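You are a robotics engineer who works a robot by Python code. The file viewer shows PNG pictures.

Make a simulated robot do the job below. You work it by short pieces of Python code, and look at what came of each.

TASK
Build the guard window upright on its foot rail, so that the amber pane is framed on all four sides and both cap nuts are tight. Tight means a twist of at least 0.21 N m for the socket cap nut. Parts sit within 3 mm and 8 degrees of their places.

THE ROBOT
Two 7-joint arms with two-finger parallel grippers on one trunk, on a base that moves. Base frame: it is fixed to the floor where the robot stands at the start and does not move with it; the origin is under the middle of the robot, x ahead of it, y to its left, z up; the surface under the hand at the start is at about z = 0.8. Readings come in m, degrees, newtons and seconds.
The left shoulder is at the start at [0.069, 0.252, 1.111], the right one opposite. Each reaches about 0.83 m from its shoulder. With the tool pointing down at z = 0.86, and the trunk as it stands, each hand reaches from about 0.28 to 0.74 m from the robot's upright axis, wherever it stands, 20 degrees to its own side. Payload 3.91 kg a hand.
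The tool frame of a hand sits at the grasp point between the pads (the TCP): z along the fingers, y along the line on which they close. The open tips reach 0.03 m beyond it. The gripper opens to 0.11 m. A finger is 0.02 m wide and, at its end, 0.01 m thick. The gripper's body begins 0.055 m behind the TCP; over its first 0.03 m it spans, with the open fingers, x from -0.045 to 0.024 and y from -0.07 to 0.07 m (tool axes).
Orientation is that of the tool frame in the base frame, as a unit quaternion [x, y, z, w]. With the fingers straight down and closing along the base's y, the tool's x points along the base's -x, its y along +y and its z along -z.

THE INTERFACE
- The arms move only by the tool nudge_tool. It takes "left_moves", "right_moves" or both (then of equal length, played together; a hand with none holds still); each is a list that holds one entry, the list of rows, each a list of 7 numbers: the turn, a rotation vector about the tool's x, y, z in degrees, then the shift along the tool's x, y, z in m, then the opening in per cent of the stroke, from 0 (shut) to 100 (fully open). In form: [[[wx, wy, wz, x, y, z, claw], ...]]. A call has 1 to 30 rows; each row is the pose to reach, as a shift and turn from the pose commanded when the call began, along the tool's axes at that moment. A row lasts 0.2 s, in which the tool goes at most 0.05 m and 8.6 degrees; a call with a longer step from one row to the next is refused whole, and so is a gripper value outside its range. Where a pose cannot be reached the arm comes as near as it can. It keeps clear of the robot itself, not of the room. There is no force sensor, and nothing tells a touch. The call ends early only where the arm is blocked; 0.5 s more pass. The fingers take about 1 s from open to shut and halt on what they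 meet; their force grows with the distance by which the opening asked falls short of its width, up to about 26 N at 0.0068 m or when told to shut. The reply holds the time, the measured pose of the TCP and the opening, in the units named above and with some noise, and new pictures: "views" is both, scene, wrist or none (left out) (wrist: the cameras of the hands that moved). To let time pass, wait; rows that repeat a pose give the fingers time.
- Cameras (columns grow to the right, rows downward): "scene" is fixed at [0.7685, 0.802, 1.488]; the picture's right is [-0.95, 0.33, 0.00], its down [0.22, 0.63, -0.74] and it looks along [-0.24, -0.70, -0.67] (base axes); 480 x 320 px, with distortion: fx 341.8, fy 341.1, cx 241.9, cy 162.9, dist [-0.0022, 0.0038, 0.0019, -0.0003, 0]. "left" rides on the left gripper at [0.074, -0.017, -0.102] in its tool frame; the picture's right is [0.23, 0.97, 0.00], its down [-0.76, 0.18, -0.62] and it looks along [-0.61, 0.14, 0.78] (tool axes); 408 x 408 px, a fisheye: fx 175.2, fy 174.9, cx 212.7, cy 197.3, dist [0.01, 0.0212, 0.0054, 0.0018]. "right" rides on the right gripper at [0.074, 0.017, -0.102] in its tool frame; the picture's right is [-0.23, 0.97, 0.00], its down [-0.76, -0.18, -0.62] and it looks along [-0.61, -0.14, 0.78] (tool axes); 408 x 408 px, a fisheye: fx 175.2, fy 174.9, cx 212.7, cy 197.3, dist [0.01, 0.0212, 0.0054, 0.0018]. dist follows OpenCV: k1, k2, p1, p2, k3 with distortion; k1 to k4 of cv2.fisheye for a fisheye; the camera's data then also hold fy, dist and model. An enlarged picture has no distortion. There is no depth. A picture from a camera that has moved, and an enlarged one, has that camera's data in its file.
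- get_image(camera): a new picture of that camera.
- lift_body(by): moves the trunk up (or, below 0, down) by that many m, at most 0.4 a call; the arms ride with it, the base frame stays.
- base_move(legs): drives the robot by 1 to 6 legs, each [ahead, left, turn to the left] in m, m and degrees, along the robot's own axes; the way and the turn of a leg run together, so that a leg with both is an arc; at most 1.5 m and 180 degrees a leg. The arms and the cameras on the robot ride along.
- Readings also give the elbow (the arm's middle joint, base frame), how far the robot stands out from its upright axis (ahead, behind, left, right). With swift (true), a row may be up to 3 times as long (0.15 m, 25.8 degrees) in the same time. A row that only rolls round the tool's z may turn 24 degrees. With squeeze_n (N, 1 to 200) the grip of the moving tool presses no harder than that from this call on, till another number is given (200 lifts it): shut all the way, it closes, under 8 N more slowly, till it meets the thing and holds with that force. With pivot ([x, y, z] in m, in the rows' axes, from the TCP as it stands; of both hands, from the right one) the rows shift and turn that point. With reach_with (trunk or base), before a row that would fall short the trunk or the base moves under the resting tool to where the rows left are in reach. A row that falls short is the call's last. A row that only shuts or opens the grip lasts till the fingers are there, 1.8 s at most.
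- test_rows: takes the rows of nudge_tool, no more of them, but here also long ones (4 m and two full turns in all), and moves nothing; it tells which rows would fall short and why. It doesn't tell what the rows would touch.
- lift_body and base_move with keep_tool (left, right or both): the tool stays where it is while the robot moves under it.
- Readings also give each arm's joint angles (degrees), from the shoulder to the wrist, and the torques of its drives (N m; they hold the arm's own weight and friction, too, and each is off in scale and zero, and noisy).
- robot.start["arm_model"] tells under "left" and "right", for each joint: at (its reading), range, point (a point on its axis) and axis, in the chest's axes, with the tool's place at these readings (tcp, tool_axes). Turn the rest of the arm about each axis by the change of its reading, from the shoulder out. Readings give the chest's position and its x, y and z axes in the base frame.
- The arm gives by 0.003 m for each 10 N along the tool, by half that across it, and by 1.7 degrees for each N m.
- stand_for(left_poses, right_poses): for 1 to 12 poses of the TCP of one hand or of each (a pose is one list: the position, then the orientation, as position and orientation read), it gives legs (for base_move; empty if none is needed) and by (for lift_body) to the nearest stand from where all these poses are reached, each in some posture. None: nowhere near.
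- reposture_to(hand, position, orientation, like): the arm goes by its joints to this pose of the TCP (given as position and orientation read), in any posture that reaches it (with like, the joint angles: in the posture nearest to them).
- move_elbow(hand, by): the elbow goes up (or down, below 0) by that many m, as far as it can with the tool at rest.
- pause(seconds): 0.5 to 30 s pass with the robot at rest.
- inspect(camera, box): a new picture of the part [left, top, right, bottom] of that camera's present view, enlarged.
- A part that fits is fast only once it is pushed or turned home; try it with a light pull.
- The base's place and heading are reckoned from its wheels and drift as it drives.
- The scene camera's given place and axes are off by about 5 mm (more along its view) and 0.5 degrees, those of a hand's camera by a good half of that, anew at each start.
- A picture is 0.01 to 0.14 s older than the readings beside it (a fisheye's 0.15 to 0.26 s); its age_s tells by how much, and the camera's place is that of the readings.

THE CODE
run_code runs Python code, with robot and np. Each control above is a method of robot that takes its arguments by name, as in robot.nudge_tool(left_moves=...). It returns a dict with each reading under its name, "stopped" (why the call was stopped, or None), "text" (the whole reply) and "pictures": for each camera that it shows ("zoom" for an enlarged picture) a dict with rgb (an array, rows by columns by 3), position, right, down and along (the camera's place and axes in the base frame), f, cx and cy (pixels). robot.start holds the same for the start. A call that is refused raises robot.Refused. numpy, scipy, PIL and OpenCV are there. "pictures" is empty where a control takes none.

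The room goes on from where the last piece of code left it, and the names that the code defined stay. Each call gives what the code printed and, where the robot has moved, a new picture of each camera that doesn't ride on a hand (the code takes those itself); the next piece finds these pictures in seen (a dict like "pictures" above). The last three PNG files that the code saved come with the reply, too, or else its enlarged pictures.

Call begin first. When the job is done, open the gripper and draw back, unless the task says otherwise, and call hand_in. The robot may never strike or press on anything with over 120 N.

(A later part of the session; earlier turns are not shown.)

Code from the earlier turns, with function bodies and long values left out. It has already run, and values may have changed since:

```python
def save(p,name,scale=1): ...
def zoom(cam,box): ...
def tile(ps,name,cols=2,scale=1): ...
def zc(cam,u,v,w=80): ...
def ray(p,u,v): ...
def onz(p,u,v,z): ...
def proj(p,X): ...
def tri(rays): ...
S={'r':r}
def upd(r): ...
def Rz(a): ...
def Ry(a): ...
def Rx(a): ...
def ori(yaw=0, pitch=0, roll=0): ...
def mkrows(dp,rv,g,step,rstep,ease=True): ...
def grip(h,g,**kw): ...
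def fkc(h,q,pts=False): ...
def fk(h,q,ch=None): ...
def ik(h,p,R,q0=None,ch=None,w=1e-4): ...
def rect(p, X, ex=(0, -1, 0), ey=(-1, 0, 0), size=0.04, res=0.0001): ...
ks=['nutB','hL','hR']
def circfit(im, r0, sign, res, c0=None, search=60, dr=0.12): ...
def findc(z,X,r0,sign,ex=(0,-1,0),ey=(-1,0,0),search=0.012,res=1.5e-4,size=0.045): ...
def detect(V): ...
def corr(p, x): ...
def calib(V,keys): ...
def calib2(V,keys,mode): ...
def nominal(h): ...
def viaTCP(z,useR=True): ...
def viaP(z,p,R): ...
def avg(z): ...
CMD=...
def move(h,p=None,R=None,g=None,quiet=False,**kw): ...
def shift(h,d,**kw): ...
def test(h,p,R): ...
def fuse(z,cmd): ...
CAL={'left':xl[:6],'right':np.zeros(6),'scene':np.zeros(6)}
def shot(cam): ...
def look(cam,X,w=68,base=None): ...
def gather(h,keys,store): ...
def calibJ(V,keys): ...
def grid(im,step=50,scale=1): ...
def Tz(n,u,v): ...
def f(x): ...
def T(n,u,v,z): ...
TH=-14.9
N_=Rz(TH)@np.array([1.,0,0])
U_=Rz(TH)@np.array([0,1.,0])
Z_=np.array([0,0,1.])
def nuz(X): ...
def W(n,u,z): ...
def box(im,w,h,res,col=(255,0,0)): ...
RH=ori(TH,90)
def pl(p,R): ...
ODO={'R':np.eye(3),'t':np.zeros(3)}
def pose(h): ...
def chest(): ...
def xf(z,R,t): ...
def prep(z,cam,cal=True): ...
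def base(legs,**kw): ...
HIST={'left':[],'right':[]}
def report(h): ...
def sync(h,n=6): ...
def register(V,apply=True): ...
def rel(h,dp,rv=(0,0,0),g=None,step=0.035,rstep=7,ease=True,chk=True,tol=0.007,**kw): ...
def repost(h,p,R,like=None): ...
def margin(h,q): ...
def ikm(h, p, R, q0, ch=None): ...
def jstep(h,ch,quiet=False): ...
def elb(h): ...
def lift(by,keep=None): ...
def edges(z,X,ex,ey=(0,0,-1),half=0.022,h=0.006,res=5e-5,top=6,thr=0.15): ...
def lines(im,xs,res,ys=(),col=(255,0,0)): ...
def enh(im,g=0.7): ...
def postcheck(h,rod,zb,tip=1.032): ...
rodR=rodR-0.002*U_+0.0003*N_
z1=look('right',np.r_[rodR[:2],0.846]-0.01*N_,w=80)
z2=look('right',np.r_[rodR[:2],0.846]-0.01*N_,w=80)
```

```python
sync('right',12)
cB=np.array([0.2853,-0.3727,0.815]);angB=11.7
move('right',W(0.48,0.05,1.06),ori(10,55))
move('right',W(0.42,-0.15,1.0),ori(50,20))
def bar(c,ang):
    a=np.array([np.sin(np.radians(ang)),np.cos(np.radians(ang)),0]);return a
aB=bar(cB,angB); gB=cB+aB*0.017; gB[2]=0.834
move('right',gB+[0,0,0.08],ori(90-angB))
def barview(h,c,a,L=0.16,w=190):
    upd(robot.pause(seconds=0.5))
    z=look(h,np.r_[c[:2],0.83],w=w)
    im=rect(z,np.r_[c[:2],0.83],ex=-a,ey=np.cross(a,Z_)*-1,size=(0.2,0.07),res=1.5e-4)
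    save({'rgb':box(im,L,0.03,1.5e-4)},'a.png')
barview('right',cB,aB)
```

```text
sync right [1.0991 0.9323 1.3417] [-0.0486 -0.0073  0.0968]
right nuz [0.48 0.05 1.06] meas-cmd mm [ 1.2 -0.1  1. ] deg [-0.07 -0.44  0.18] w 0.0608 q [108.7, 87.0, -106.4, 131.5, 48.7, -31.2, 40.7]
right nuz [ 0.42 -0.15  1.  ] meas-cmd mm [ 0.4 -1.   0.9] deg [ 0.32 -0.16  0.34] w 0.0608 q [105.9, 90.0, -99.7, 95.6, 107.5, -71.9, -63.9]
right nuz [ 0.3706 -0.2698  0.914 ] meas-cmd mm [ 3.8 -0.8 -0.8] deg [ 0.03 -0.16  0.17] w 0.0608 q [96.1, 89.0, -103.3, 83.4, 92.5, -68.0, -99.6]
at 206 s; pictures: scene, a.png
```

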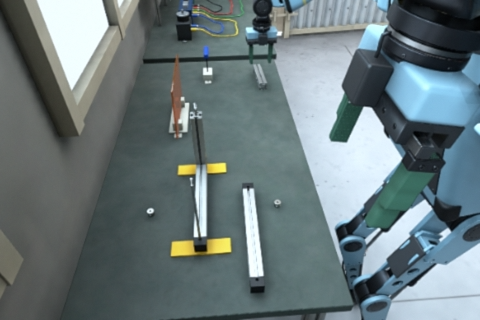

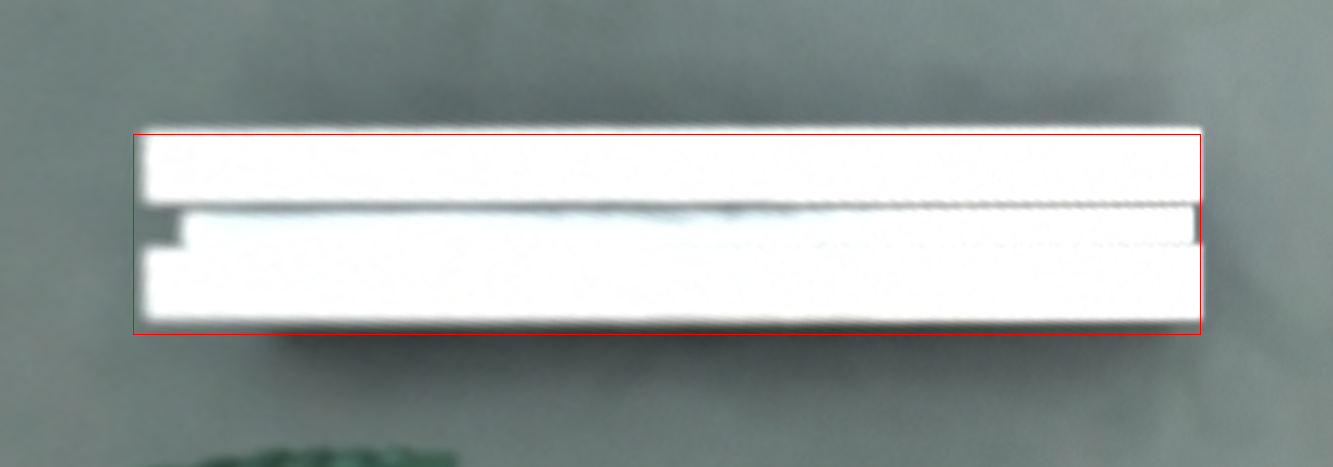

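```python
cB=cB+0.0012*N_-0.0006*aB; gB=cB+aB*0.022; gB[2]=0.834; RB=ori(90-angB)
move('right',gB+[0,0,0.04],RB,step=0.015)
move('right',gB,RB,step=0.012)
barview('right',cB,aB,w=240); save(shot('right'),'b.png',2)
```

```text
right nuz [ 0.3715 -0.2654  0.874 ] meas-cmd mm [ 1.9 -1.  -1.5] deg [-0.07 -0.09  0.17] w 0.0608 q [91.2, 85.9, -105.6, 81.1, 93.8, -61.1, -99.1]
right nuz [ 0.3715 -0.2654  0.834 ] meas-cmd mm [ 2.7 -0.5 -0.6] deg [ 0.03 -0.16  0.17] w 0.0608 q [86.1, 82.0, -107.2, 76.5, 96.5, -54.7, -100.6]
at 210 s; pictures: scene, a.png, b.png
```

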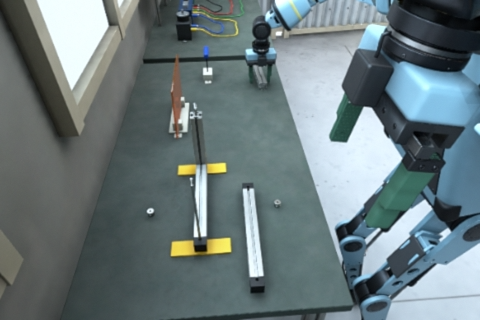

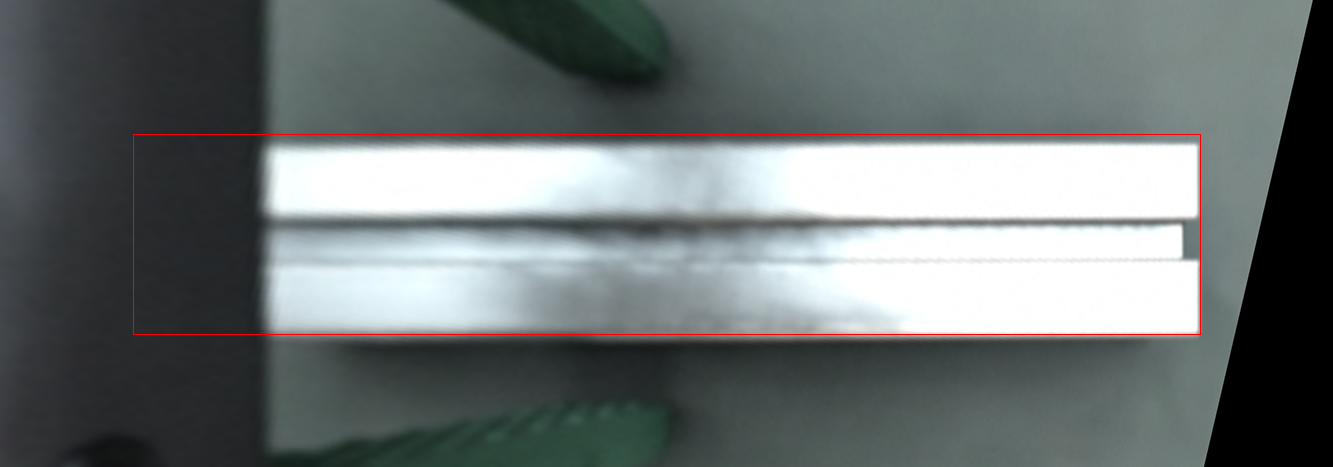

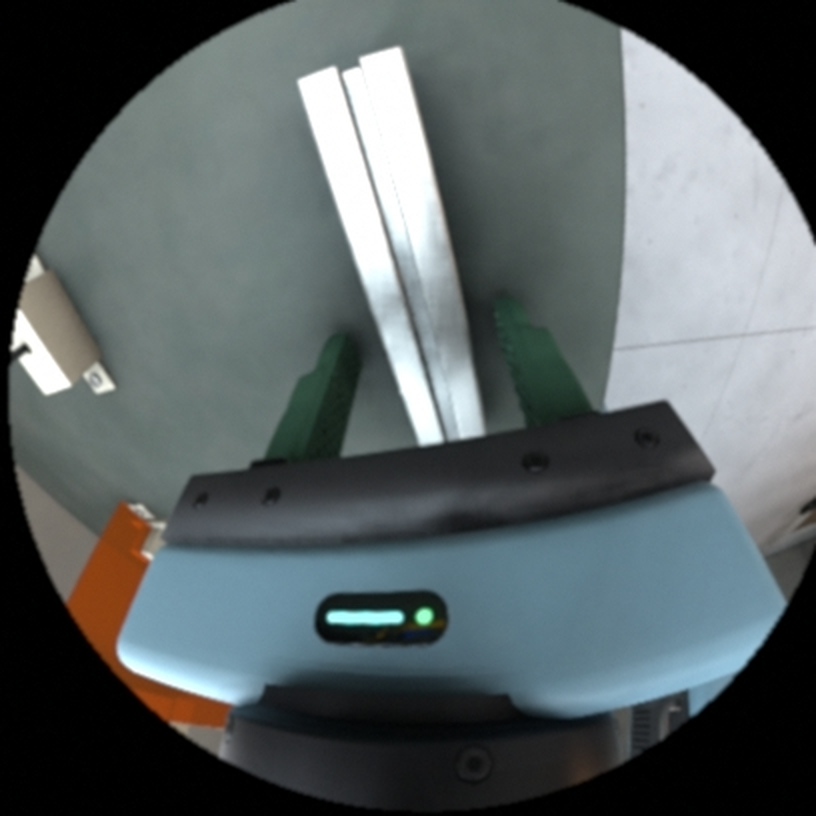

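```python
shift('right',-0.0015*N_,step=0.005)
grip('right',0);upd(robot.pause(seconds=0.5))
shift('right',[0,0,0.04],step=0.012)
pre=shot('right')
move('right',W(0.42,-0.15,1.03),ori(50,20))
move('right',W(0.48,0.05,1.14),ori(10,55))
move('right',W(0.56,0.20,1.20),RH)
move('left',W(0.36,0.72,1.10),ori(TH,5))
tile([pre,shot('right')],'a.png',2,1.5)
print(elb('right'),elb('left'))
```

```text
right nuz [ 0.37   -0.2654  0.834 ] meas-cmd mm [ 1.4 -1.1 -1.2] deg [-0.04 -0.25  0.17] w 0.0608 q [86.1, 82.3, -107.2, 76.8, 96.4, -54.6, -100.6]
right width 0.0297
right nuz [ 0.37   -0.2654  0.874 ] meas-cmd mm [ 2.2 -0.4 -1. ] deg [ 0.09 -0.07  0.17] w 0.0297 q [89.4, 86.1, -103.6, 81.1, 93.7, -61.2, -99.2]
right nuz [ 0.42 -0.15  1.03] meas-cmd mm [ 0.1 -2.4 -1.1] deg [ 0.05 -0.39  0.39] w 0.0297 q [98.7, 90.6, -87.7, 96.3, 107.3, -76.2, -62.5]
right nuz [0.48 0.05 1.14] meas-cmd mm [ 2.8 -1.7 -1.3] deg [ 0.13 -0.1   0.34] w 0.0297 q [98.2, 87.9, -79.4, 132.1, 69.3, -42.0, 28.8]
right nuz [0.56 0.2  1.2 ] meas-cmd mm [ 0.8 -1.5  0.4] deg [-0.24 -0.03 -0.06] w 0.0297 q [92.1, 47.1, -82.2, 130.8, -6.8, -82.8, 85.3]
left nuz [0.36 0.72 1.1 ] meas-cmd mm [-0.2 -2.4  0.4] deg [ 0.12 -0.31  0.02] w 0.1102 q [108.0, 80.6, -80.8, 134.9, -85.2, 95.5, -125.2]
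[ 0.2998 -0.1014  1.18  ] [0.1436 0.9503 1.2375]
at 222 s; pictures: scene, a.png
```

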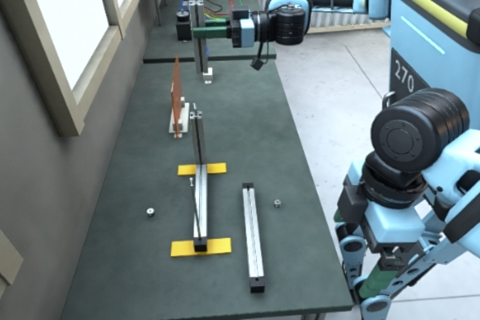

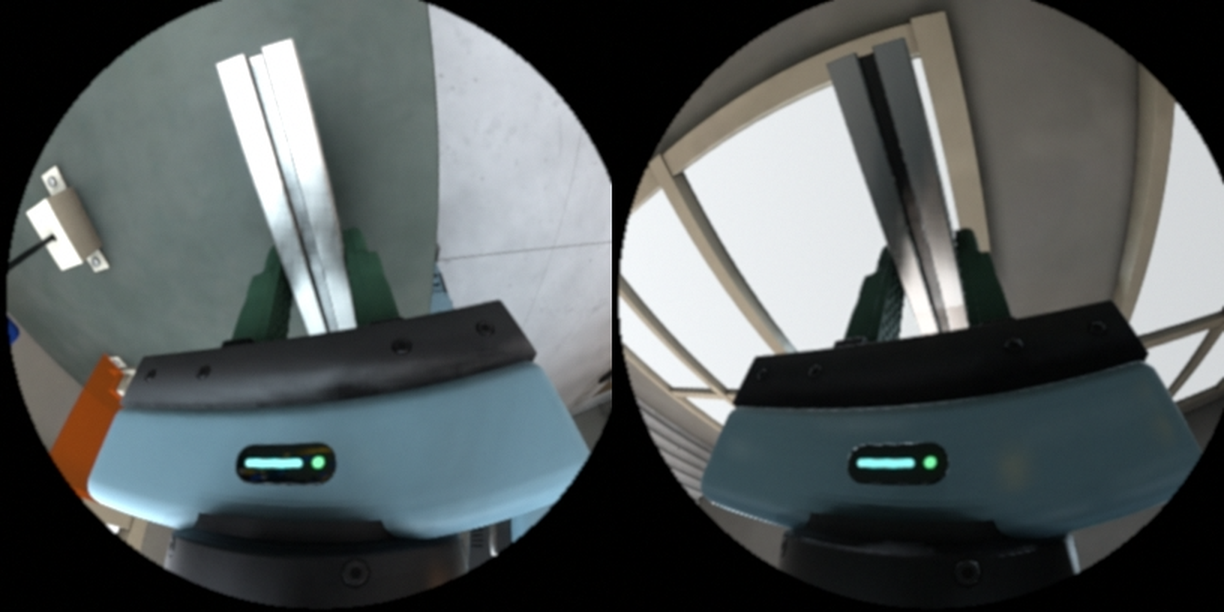

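```python
r=base([[0,0.24,0]])
CMD['right']=(CMD['right'][0]+np.mean(HIST['right'][-1:],0)[:3]*0.7,CMD['right'][1]);HIST['right']=[]
rodL=W(0.6003,0.508,1.032)
p=rodL-0.019*N_
move('right',np.r_[p[:2],1.2],RH)
move('right',np.r_[p[:2],1.152],RH,step=0.015)
print(test('right',np.r_[p[:2],0.937],RH))
o=postcheck('right',rodL,CMD['right'][0][2]-0.102)
```

```text
[0.1253, 0.3573, -15.4] -> [0.186, 0.5984, -15.4] stands out [0.56, 0.28, 0.645, 0.542]
left nuz [0.3564 0.9681 1.1   ] meas-cmd mm [ 4.  -5.1 -0.1] deg [ 0.14 -0.42 -0.21] w 0.1102 q [108.1, 80.6, -80.8, 134.9, -85.1, 95.6, -125.2]
right nuz [0.5564 0.4481 1.2   ] meas-cmd mm [ 2.2 -4.9 -0.4] deg [ 0.24  0.03 -0.06] w 0.0297 q [92.0, 47.1, -82.1, 130.9, -6.7, -82.6, 85.6]
right nuz [0.5813 0.508  1.2   ] meas-cmd mm [ 0.7 -1.2 -0.7] deg [ 0.16  0.02 -0.3 ] w 0.0297 q [92.8, 34.2, -82.5, 122.1, -7.5, -86.7, 84.4]
right nuz [0.5813 0.508  1.152 ] meas-cmd mm [ 0.7 -0.7 -0.5] deg [ 0.24  0.03 -0.06] w 0.0297 q [88.0, 34.4, -86.0, 120.6, -14.4, -85.1, 88.0]
every row is in reach
scene (n) rod  -5.75(-29) -3.20(+17) +1.25(-4) +2.80(+21)
scene (n) low  -20.05(-31) -19.40(+27) -15.85(-31) -13.95(-14) +14.50(+48) +20.35(-22)
scene (n) high -16.60(-40) -16.00(+41) -14.80(-20) -2.90(-23) +2.80(+36) +14.85(-10)
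hand  (u) rod  +0.10(+39) +1.80(-49) +2.40(+8) +3.80(+47) +5.80(-22)
hand  (u) low  -4.40(-19) -3.45(-37) -2.05(+19) +1.50(-13) +2.10(+50) +13.95(+14)
hand  (u) high -15.75(+20) -15.00(-48) -3.55(-45) +1.95(+64) +13.50(+55) +13.90(-20)
at 228 s; pictures: scene, a.png
```

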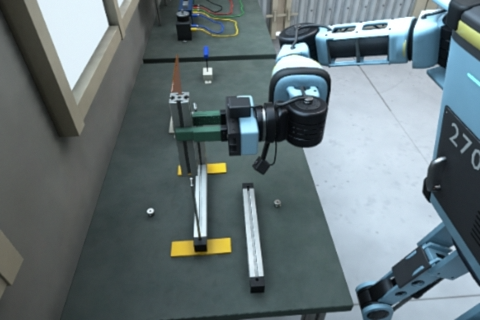

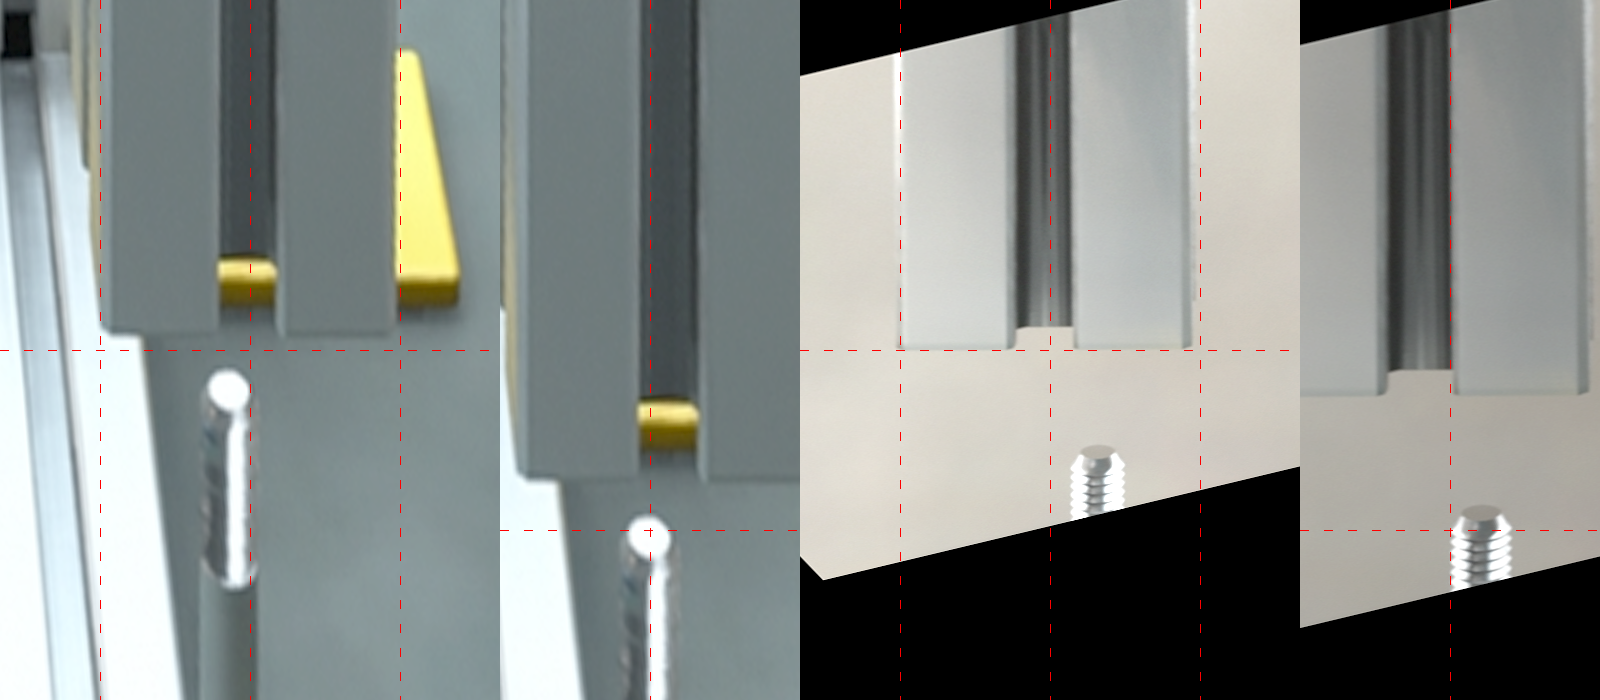

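```python
def odoshift(d):
    ODO['t']=ODO['t']+d
    for h in CMD: CMD[h]=(CMD[h][0]+d,CMD[h][1])
odoshift(-0.0028*U_); rodL=W(0.6001,0.5083,1.032)
shift('right',0.0038*U_+[0,0,-0.012],step=0.006)
o=postcheck('right',rodL,CMD['right'][0][2]-0.102)
```

```text
right nuz [0.5813 0.509  1.14  ] meas-cmd mm [ 2.4 -2.2  0.6] deg [ 0.16  0.02 -0.14] w 0.0297 q [86.8, 33.5, -86.5, 119.6, -16.0, -85.1, 88.6]
scene (n) rod  -5.60(-30) -3.10(+17) -2.40(-5) +2.90(+21)
scene (n) low  -18.75(-34) -18.05(+30) -14.95(-47) -12.85(-14) -1.90(-26) +3.90(+23)
scene (n) high -16.50(-20) -15.50(-42) -14.85(+41) -13.65(-19) -1.65(-26) +4.10(+35)
hand  (u) rod  -3.95(+27) -1.85(-27) -0.65(+26) +1.25(-24)
hand  (u) low  -3.00(-23) -2.15(+8) +2.20(+30) +13.20(-5) +14.10(+8) +21.75(-24)
hand  (u) high -15.20(+33) -14.40(-73) -3.25(-45) +2.15(+62) +13.50(+57) +13.95(-19)
at 230 s; pictures: scene, a.png
```

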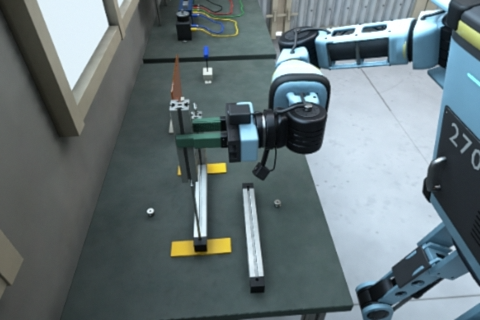

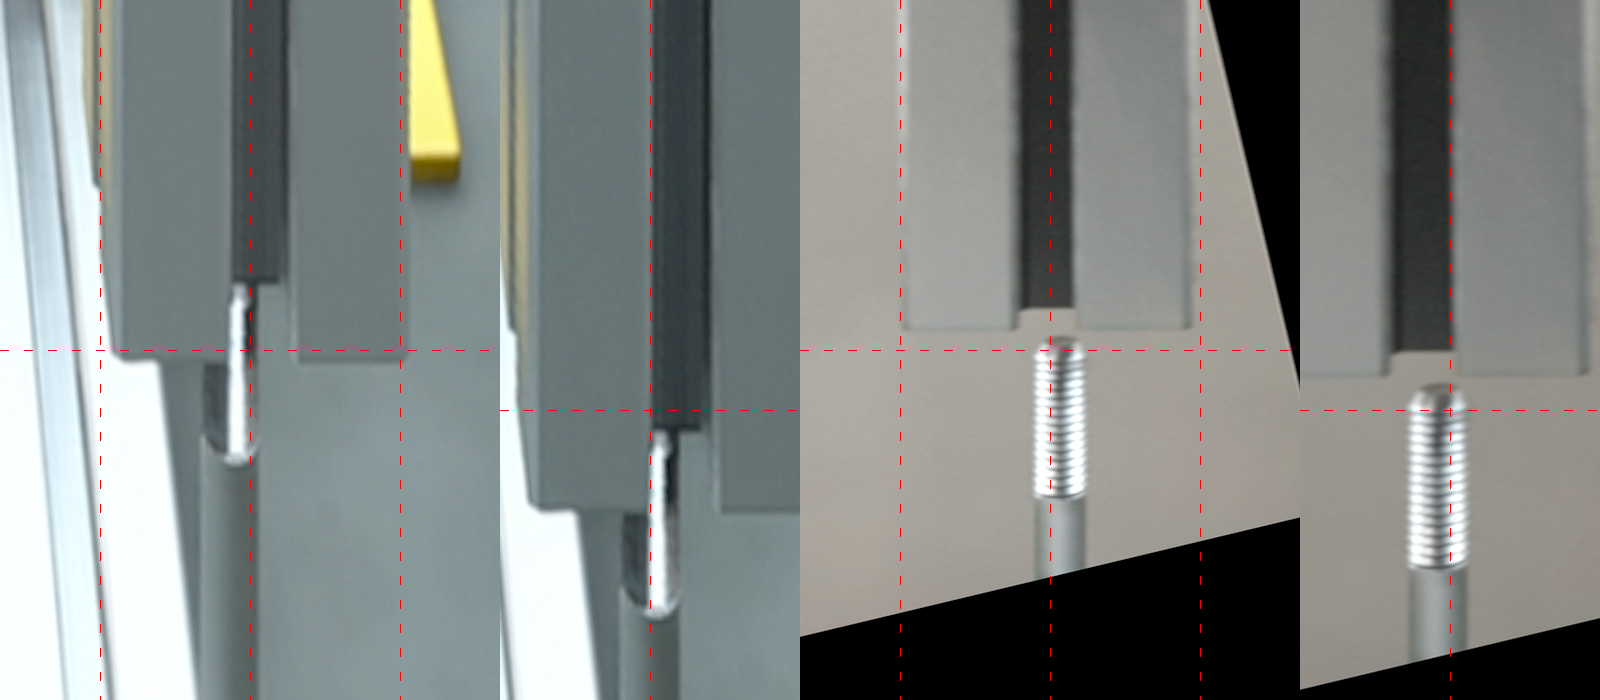

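```python
shift('right',-0.0008*U_-0.0011*N_,step=0.006)
o=postcheck('right',rodL,CMD['right'][0][2]-0.102)
```

```text
right nuz [0.5802 0.5082 1.14  ] meas-cmd mm [ 1.1 -0.8  0.9] deg [ 0.32  0.04 -0.3 ] w 0.0297 q [86.7, 33.8, -86.5, 119.9, -16.0, -85.1, 88.5]
scene (n) rod  -5.60(-30) -3.10(+16) +2.90(+22)
scene (n) low  -18.75(-34) -18.05(+28) -16.00(-48) -13.95(-12) -3.05(-28) +2.75(+20)
scene (n) high -17.60(-28) -16.55(-41) -16.00(+41) -2.80(-24) +2.95(+35) +14.90(+49)
hand  (u) rod  -3.15(+26) -1.50(-53) +0.35(+49) +1.80(-18) +2.40(-14)
hand  (u) low  -4.75(-18) -3.80(-35) -2.35(+18) +0.40(-12) +1.20(-13) +1.75(+57)
hand  (u) high -16.20(+32) -15.35(-71) -3.90(-44) +1.60(+61) +13.20(+55) +13.65(-19)
at 231 s; pictures: scene, a.png
```

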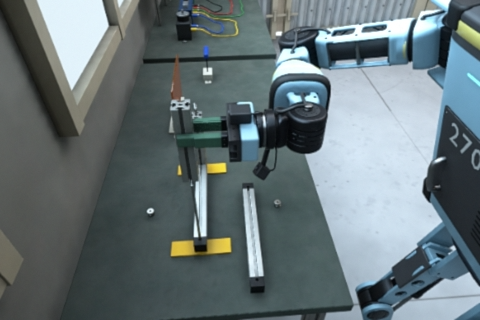

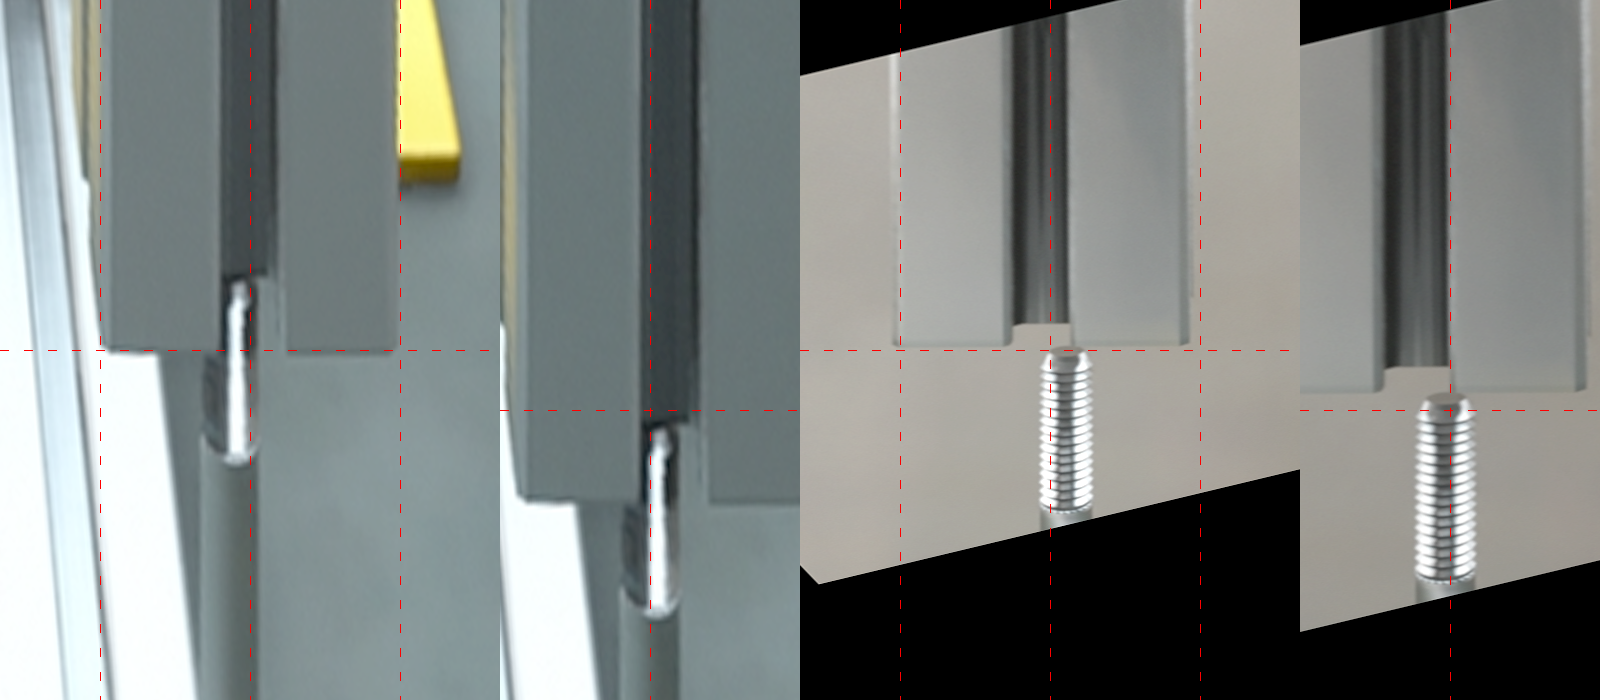

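```python
shift('right',0.0004*U_,step=0.006); print(S['r']['right_joint torques'])
shift('right',[0,0,-0.008],step=0.003); print(S['r']['right_joint torques'])
shift('right',[0,0,-0.008],step=0.003); print(S['r']['right_joint torques'])
o=postcheck('right',rodL,CMD['right'][0][2]-0.102)
```

```text
right nuz [0.5802 0.5086 1.14  ] meas-cmd mm [ 1.2 -1.1  0.8] deg [ 0.24  0.03 -0.06] w 0.0297 q [86.7, 33.7, -86.6, 119.9, -16.1, -85.1, 88.6]
[11.51, 0.38, 5.46, 2.38, -1.51, -0.15, 0.18]
right nuz [0.5802 0.5086 1.132 ] meas-cmd mm [ 0.3 -2.5  0.1] deg [ 0.15  0.1  -0.15] w 0.0297 q [86.3, 33.7, -87.8, 119.5, -17.0, -85.1, 89.7]
[11.88, 0.22, 5.92, 2.86, -1.63, -0.25, 0.15]
right nuz [0.5802 0.5086 1.124 ] meas-cmd mm [ 0.2 -1.   0.4] deg [ 0.24  0.03 -0.06] w 0.0297 q [85.3, 33.7, -88.1, 119.0, -18.2, -84.8, 90.2]
[11.92, 0.32, 6.16, 2.52, -1.5, -0.1, 0.09]
scene (n) rod  -5.05(-28) -3.15(+13) -2.50(-5) -0.45(-4) +0.20(-5) +2.80(+21)
scene (n) low  -21.35(-19) -20.75(+15) -17.10(-40) -3.75(-27) -1.00(-15) +2.05(+24)
scene (n) high -21.05(+24) -17.30(-37) -16.70(+38) -3.55(-24) +2.20(+36) +15.75(+48)
hand  (u) rod  -5.90(+4) -2.65(-22) +0.40(+15) +1.00(+7) +2.10(+6) +2.85(+5)
hand  (u) low  -4.25(-19) -3.30(-35) -1.85(+18) +0.90(-12) +1.70(-12) +2.25(+49)
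hand  (u) high -15.70(+24) -14.95(-47) -3.45(-44) -2.50(+13) +2.05(+64) +13.05(+34)
at 235 s; pictures: scene, a.png
```

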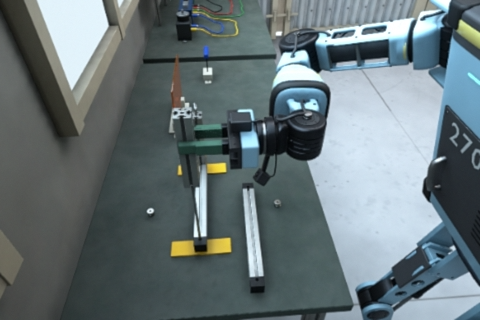

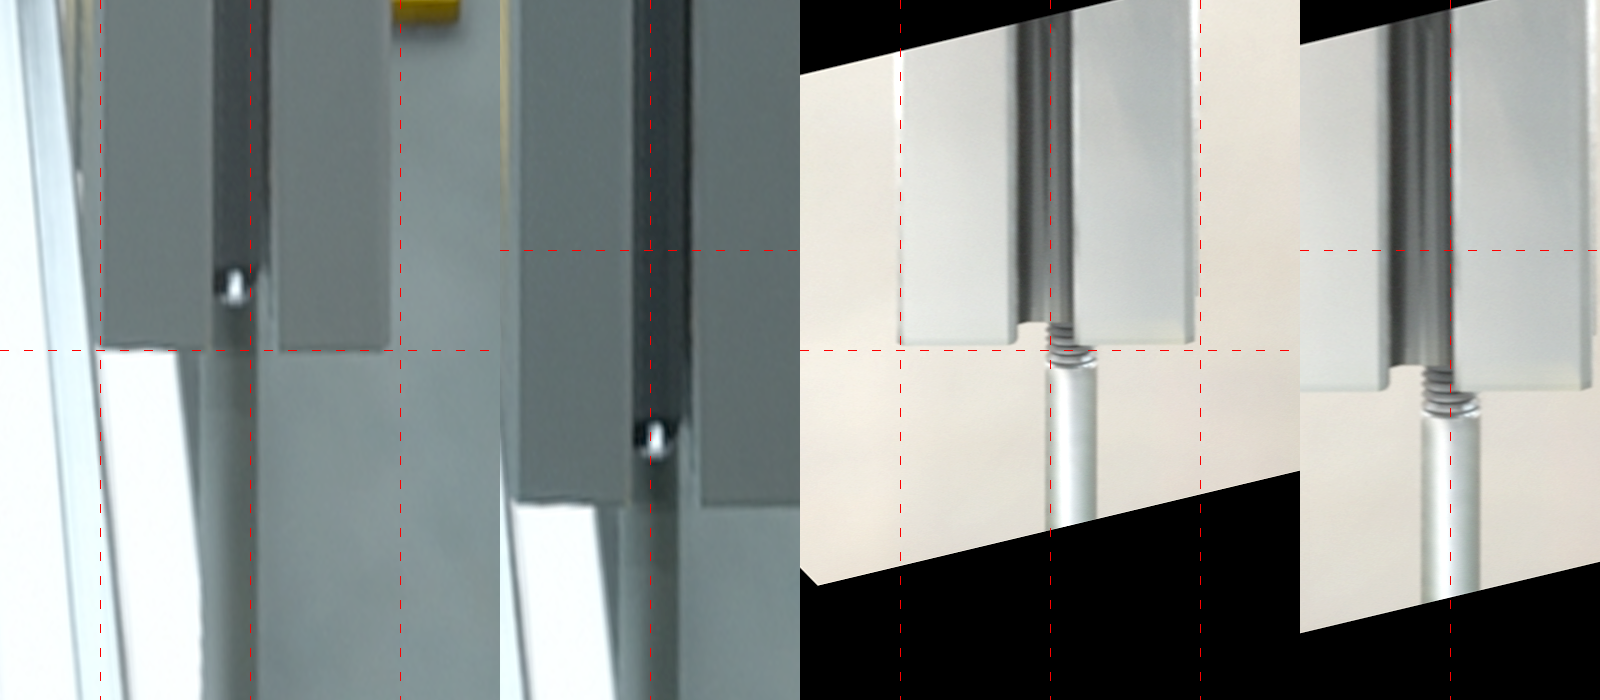

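```python
shift('right',0.0004*U_+0.0005*N_+[0,0,-0.03],step=0.007)
for k in range(2):
    shift('right',[0,0,-0.03],step=0.007); print(S['r']['right_joint torques'],elb('right'))
o=postcheck('right',rodL,CMD['right'][0][2]-0.102)
```

```text
right nuz [0.5807 0.509  1.094 ] meas-cmd mm [-1.2 -0.7 -0.4] deg [ 0.08  0.01 -0.06] w 0.0297 q [83.1, 33.2, -90.4, 116.9, -21.9, -83.9, 92.9]
right nuz [0.5807 0.509  1.064 ] meas-cmd mm [-0.  -1.6  1.4] deg [ 0.32  0.04 -0.14] w 0.0297 q [80.2, 32.7, -92.6, 114.1, -25.8, -82.9, 95.9]
[12.0, 0.98, 6.05, 3.49, -1.49, -0.36, 0.11] [0.324  0.207  1.1063]
right nuz [0.5807 0.509  1.034 ] meas-cmd mm [-0.5 -1.1  1.4] deg [ 0.16  0.02 -0.14] w 0.0297 q [77.1, 31.9, -93.5, 110.9, -29.5, -81.5, 98.2]
[11.03, 0.27, 5.65, 2.91, -1.55, -0.34, 0.26] [0.3205 0.2119 1.0908]
scene (n) rod  -5.25(-21) -4.30(+23) -3.10(-34) +2.50(+61) +5.10(-26)
scene (n) low  -15.65(-50) -15.00(+14) -13.85(-14) -2.85(-22) +0.45(+32) +1.60(-13)
scene (n) high -16.45(-31) -15.80(+28) -2.60(-28) +3.05(+36) +15.10(+51) +17.30(-17)
hand  (u) rod  -5.50(+7) -3.05(-19) -2.45(+8) -0.45(-13) +1.00(+8) +2.85(+17)
hand  (u) low  -3.65(-18) -2.55(-37) -1.25(+18) +2.90(+41) +3.45(+16) +15.45(+14)
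hand  (u) high -15.00(+23) -14.25(-47) -3.20(+21) -2.75(-56) +2.75(+63) +14.40(+51)
at 240 s; pictures: scene, a.png
```

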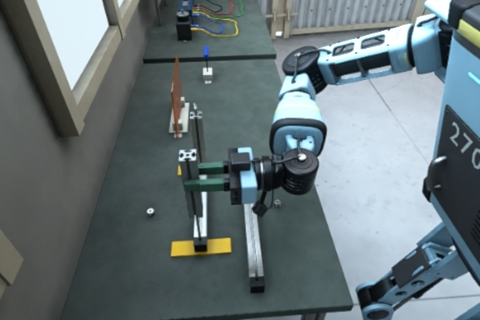

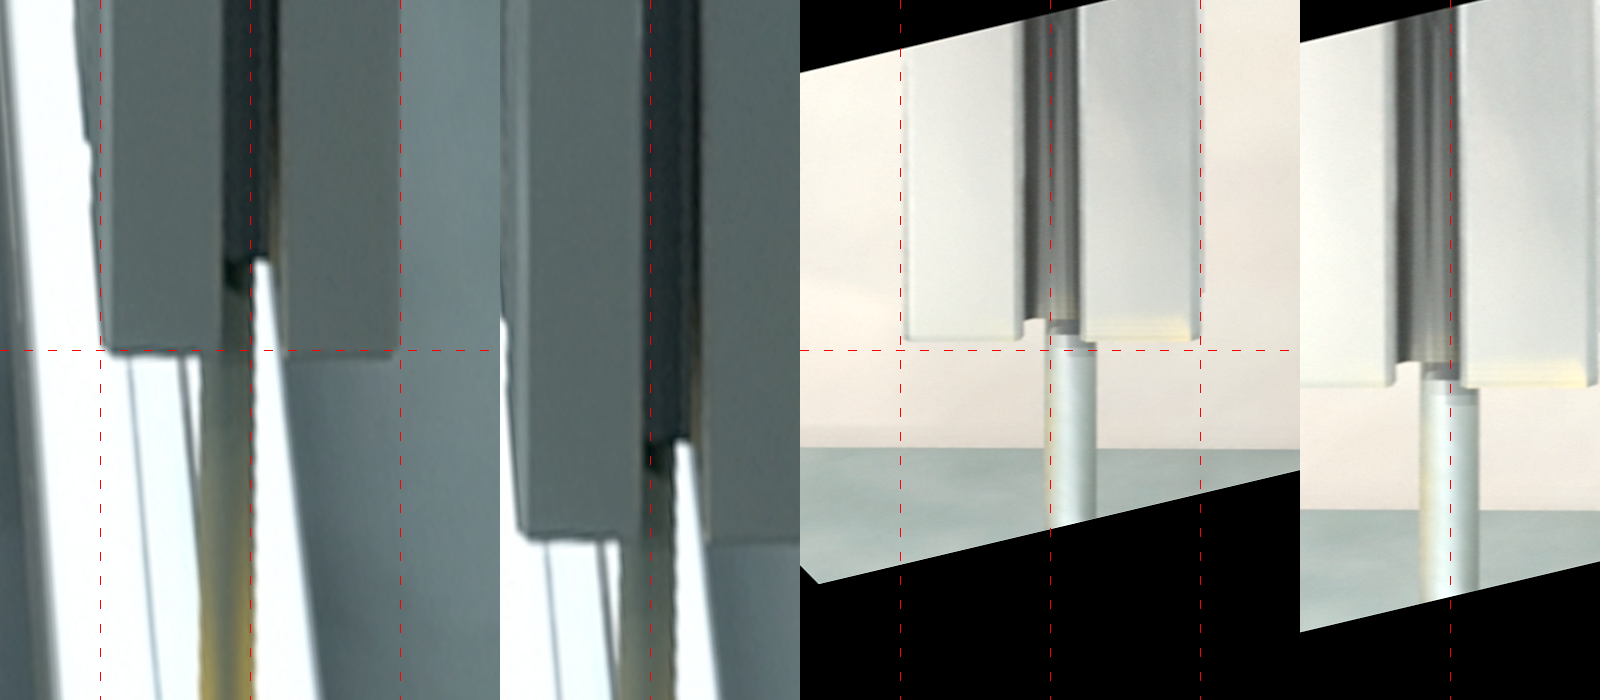

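```python
shift('right',-0.0003*U_-0.0003*N_+[0,0,-0.031],step=0.007)
for k in range(2):
    shift('right',[0,0,-0.031],step=0.007); print(S['r']['right_joint torques'],elb('right'))
o=postcheck('right',rodL,CMD['right'][0][2]-0.102)
save(look('scene',W(0.53,0.51,0.9),w=130),'b.png',2)
```

```text
right nuz [0.5804 0.5087 1.003 ] meas-cmd mm [ 0.1 -0.5  0.6] deg [0.16 0.02 0.02] w 0.0297 q [74.7, 30.9, -95.4, 107.3, -32.9, -80.6, 101.5]
right nuz [0.5804 0.5087 0.972 ] meas-cmd mm [ 0.1 -1.   0.6] deg [ 0.24  0.03 -0.06] w 0.0297 q [72.6, 29.7, -97.1, 103.2, -35.9, -79.7, 104.9]
[10.87, 0.57, 5.19, 3.69, -1.59, -0.4, 0.18] [0.3104 0.2248 1.0656]
right nuz [0.5804 0.5087 0.941 ] meas-cmd mm [ 0.4 -1.6  0.8] deg [ 0.16  0.02 -0.14] w 0.0297 q [70.4, 28.2, -98.7, 98.6, -38.7, -78.8, 108.5]
[11.16, 0.05, 5.02, 3.6, -1.45, -0.61, 0.16] [0.3077 0.2337 1.0553]
scene (n) rod  -1.20(-31) +3.65(-6) +4.40(+27) +5.55(+6)
scene (n) low  -18.20(-17) -16.00(+16) -3.20(-38) +2.15(+38) +13.60(+16) +14.45(+14)
scene (n) high -17.00(-11) -16.30(+10) -14.05(-10) -3.10(-22) +2.50(+26) +14.65(+13)
hand  (u) rod  -5.85(-13) -4.45(-7) -4.00(+5) -2.40(-4) +0.55(+28) +1.25(+20)
hand  (u) low  -2.85(-46) -2.05(+22) -1.60(+19) +2.60(+29) +3.15(+29) +13.70(-19)
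hand  (u) high -15.35(+36) -14.55(-64) -3.05(-46) +2.50(+38) +12.90(-16) +14.10(+43)
at 246 s; pictures: scene, a.png, b.png
```

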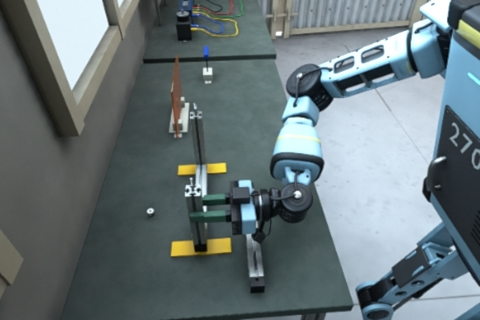

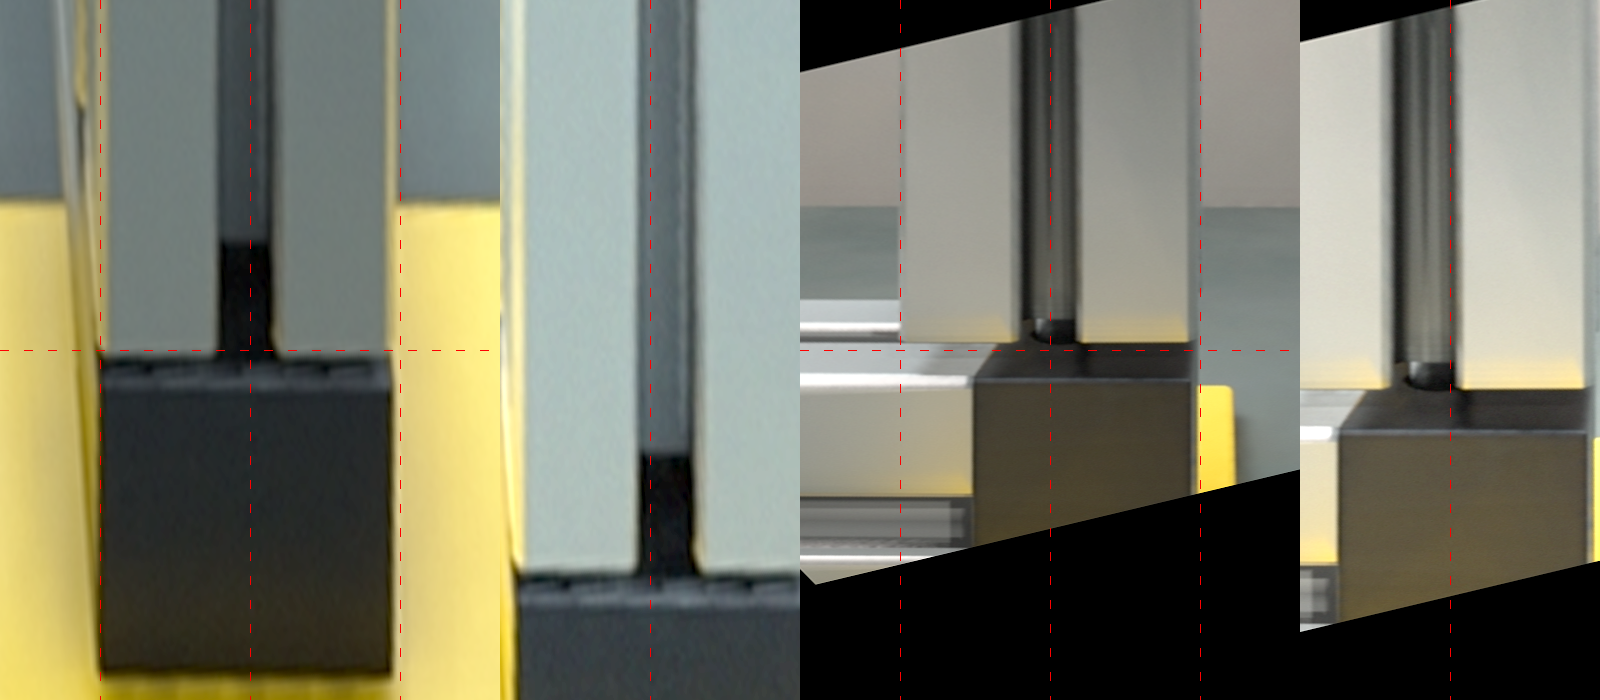

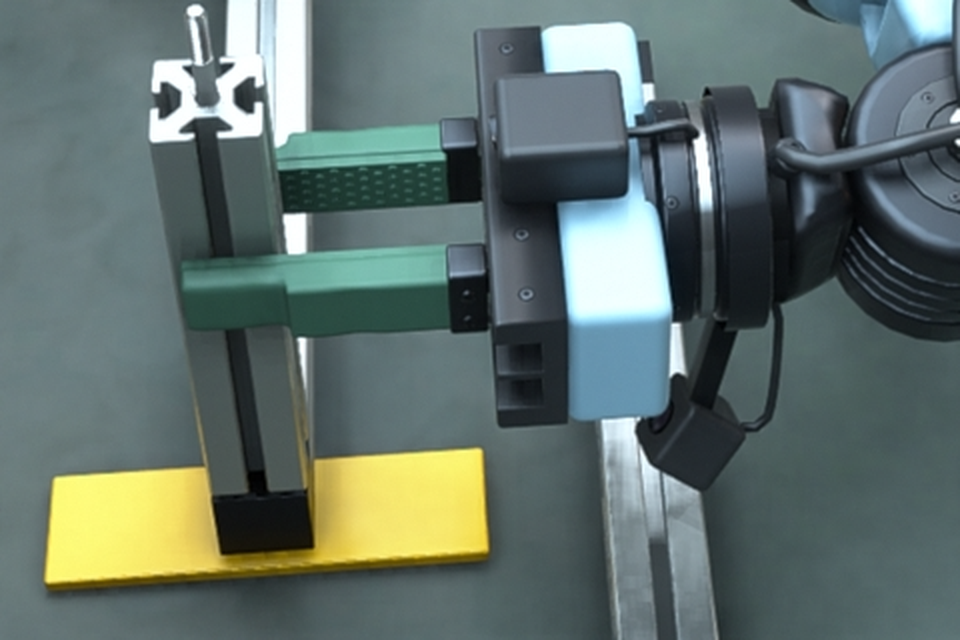

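```python
shift('right',[0,0,-0.0038],step=0.002)
grip('right',40);grip('right',55)
z2=look('right',np.r_[rodL[:2],0.846]-0.01*N_,w=80)
shift('right',[0,0,0.025],step=0.012)
shift('right',-0.06*N_,step=0.012)
shift('right',[0,0,0.13],step=0.03)
tile([enh(rect(z,np.r_[rodL[:2],0.836]-0.015*N_,U_,-Z_,(0.05,0.05),1e-4)) for z in(z2,)],'a.png',1)
zz=[look('scene',np.r_[r_[:2],0.996],w=80) for r_ in(rodL,rodR)]
tile([lines(enh(rect(z,np.r_[r_[:2],0.996],N_,-U_,(0.05,0.05),1e-4)),[-0.015,0,0.015],1e-4,[-0.015,0,0.015]) for z,r_ in zip(zz,(rodL,rodR))],'b.png',2)
```

```text
right nuz [0.5804 0.5087 0.9372] meas-cmd mm [-0.1 -1.4  2.1] deg [ 0.32  0.04 -0.14] w 0.0297 q [70.0, 28.0, -98.7, 97.9, -39.2, -78.6, 108.9]
right width 0.0437
right width 0.0607
right nuz [0.5804 0.5087 0.9622] meas-cmd mm [ 0.1 -0.9 -0.4] deg [ 0.08  0.01 -0.22] w 0.0607 q [71.3, 29.3, -97.0, 101.7, -37.3, -79.1, 105.7]
right nuz [0.5204 0.5087 0.9622] meas-cmd mm [-0.7 -1.  -0.6] deg [ 0.08  0.01 -0.06] w 0.0607 q [68.5, 31.7, -99.9, 111.9, -40.9, -87.5, 103.2]
right nuz [0.5204 0.5087 1.0922] meas-cmd mm [ 0.9 -0.4  1.5] deg [ 0.08  0.01 -0.06] w 0.0607 q [79.0, 34.6, -91.1, 127.4, -26.1, -92.6, 89.7]
at 253 s; pictures: scene, a.png, b.png
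```

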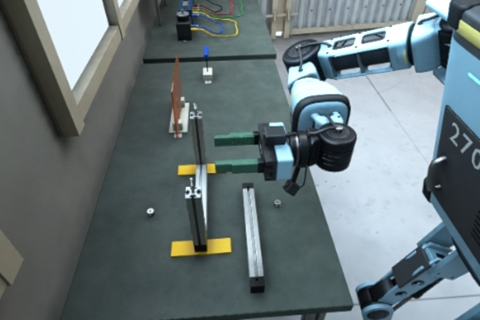

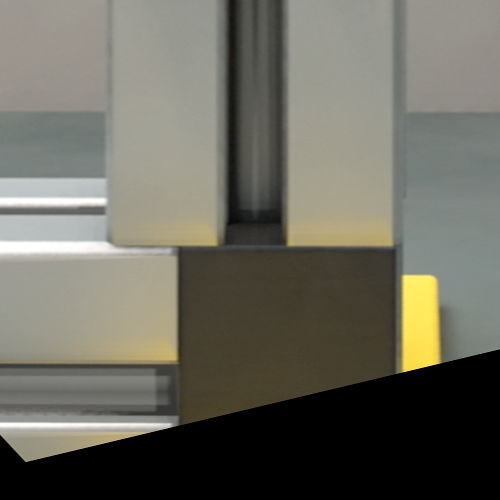

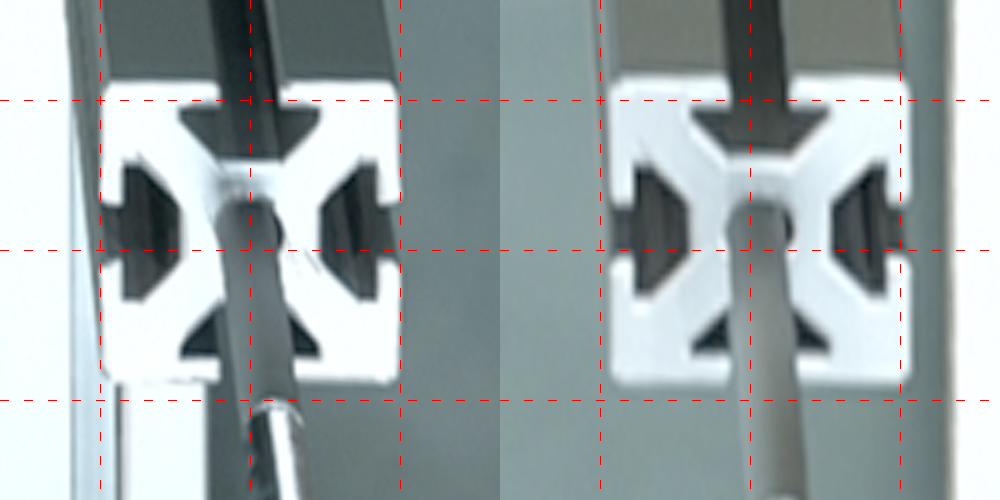

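```python
sc=corr(dict(robot.start['pictures']['scene']),CAL['scene'])
def ony(p,u,v,y):
    o,d=ray(p,u,v);return o+d*(y-o[1])/d[1]
print('start knees',ony(sc,335,215,0.12),ony(sc,310,178,-0.12),'toe',onz(sc,338,258,0.02))
move('right',W(0.54,0.45,1.16),ori(TH+25,60))
move('right',W(0.50,0.36,1.12),ori(TH+70,15))
move('right',W(0.50,0.34,1.11),ori(TH+90,0))
print(elb('right'));print(S['r']['text'])
save(look('scene',W(0.2,0.6,0.6),w=250),'a.png',2)
```

```text
start knees [0.1491 0.12   0.4424] [ 0.1288 -0.12    0.4151] toe [0.0248 0.0839 0.02  ]
right nuz [0.54 0.45 1.16] meas-cmd mm [ 0.8 -1.6  1.1] deg [ 0.31  0.14 -0.29] w 0.0607 q [103.1, 57.3, -82.9, 127.9, 44.8, -55.8, 59.3]
right nuz [0.5  0.36 1.12] meas-cmd mm [ 0.4 -2.   0.7] deg [ 0.58  0.18 -0.04] w 0.0607 q [113.2, 56.6, -88.3, 105.0, 102.9, -83.2, -21.5]
right nuz [0.5  0.34 1.11] meas-cmd mm [-0.2 -2.3  0.7] deg [ 0.48  0.06 -0.14] w 0.0607 q [116.7, 51.8, -93.3, 102.3, 98.6, -94.1, -39.6]
[0.2809 0.1209 1.2735]
t: 259.8
left_position: [0.5958, 0.8414, 1.1]
left_orientation: [0.132, 0.99, -0.006, 0.047]
left_gripper_width: 0.1102
left_joint angles: [108.5, 80.7, -80.4, 135.0, -84.8, 95.8, -125.2]
left_joint torques: [8.49, -0.99, 6.41, -0.37, -0.09, 0.04, -0.02]
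left_elbow: [0.4513, 1.1203, 1.2396]
right_position: [0.5696, 0.2041, 1.1107]
right_orientation: [-0.608, 0.794, 0.003, 0.003]
right_gripper_width: 0.0607
right_joint angles: [116.7, 51.8, -93.3, 102.3, 98.6, -94.1, -39.6]
right_joint torques: [11.49, -1.27, 5.17, -0.24, -0.13, -0.1, 0.16]
right_elbow: [0.3021, 0.0512, 1.2735]
right joints allow a turn about the tool's z of: [210.0, -130.0]
trunk travel left (down, up): [-0.483, 0.031]
robot x, y, heading: [0.1859, 0.598, -15.4]
stands out: [0.528, 0.28, 0.644, 0.564]
chest position: [0.1972, 0.5943, 1.2331]
chest axes: [[0.9313, -0.2573, -0.2579], [0.2663, 0.9639, -0.0001], [0.2486, -0.0686, 0.9662]]
at 260 s; pictures: scene, a.png
```

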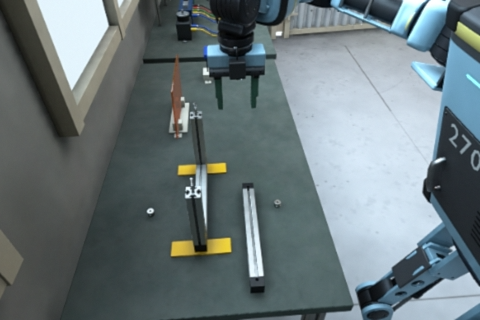

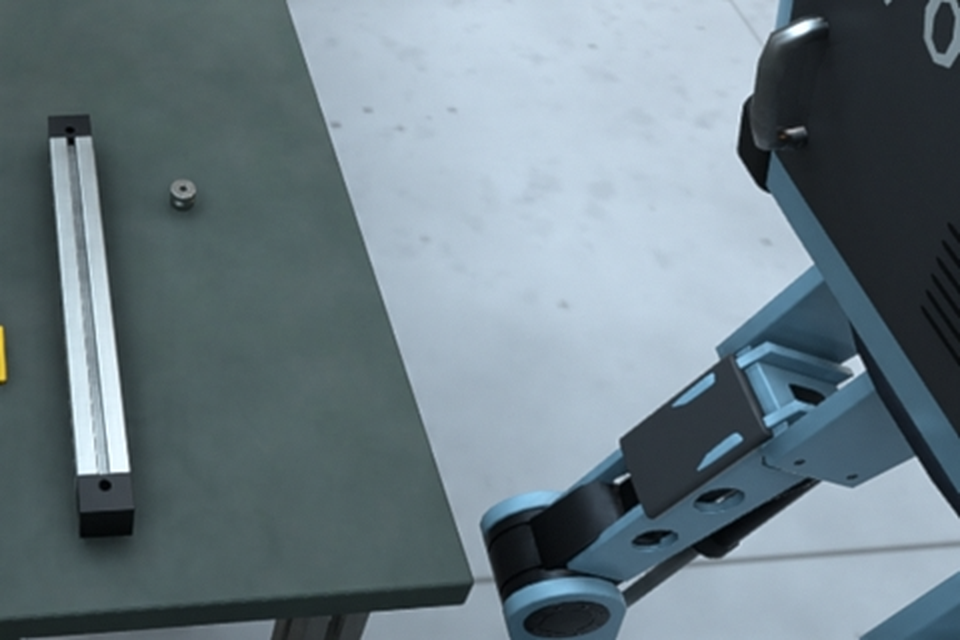

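```python
CMD['left']=pose('left')
r=base([[0,-0.37,0],[0.07,0,0]])
for h in CMD: CMD[h]=(CMD[h][0]+HIST[h][-1][:3]*0.8,CMD[h][1]);HIST[h]=[]
print(nuz(chest()[0]))
print(nuz(np.array([0.6779,-0.083,0.9819])),nuz(np.array([0.6133,-0.3257,0.9814])),nuz(np.array([0.684,-0.0835,0.8096])))
RP=ori(TH+90)
print(test('right',W(0.677,-0.031,0.975),RP),test('right',W(0.677,-0.031,1.06),RP))
V=[]
for p_,R in [(W(0.45,0.58,1.0),ori(TH,10)),(W(0.45,0.55,0.97),ori(TH-20,5))]:
    move('left',p_,R); gather('left',ks,V)
tile(detect(V),'a.png',6)
register(V,False)
```

```text
[0.1859, 0.598, -15.4] -> [0.1535, 0.2152, -15.7] stands out [0.527, 0.28, 0.644, 0.564]
left nuz [0.43   0.5802 1.1   ] meas-cmd mm [-0.2 -0.3  0. ] deg [ 0.13  0.02 -0.03] w 0.1102 q [108.5, 80.7, -80.4, 135.0, -84.8, 95.8, -125.2]
right nuz [ 0.5664 -0.0407  1.11  ] meas-cmd mm [-0.1 -2.4  0.5] deg [ 0.39  0.13 -0.41] w 0.0607 q [116.7, 51.8, -93.3, 102.3, 98.6, -94.1, -39.5]
[0.1092 0.2405 1.2323]
[0.6764 0.0941 0.9819] [ 0.6764 -0.157   0.9814] [0.6825 0.0952 0.8096]
every row is in reach every row is in reach
left nuz [0.45 0.58 1.  ] meas-cmd mm [-0.8 -0.2 -0.5] deg [0.38 0.1  0.02] w 0.1102 q [94.8, 80.7, -87.9, 135.3, -105.4, 80.2, -123.5]
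left nuz [0.45 0.55 0.97] meas-cmd mm [ 1.2  1.5 -0.2] deg [ 0.02  0.18 -0.08] w 0.1102 q [93.9, 74.1, -92.0, 131.4, -103.7, 78.7, -140.7]
reg deg,mm [0.4657 1.0252 8.0896] res [0.45 0.39 0.28 0.42 0.19]
at 269 s; pictures: scene, a.png
```

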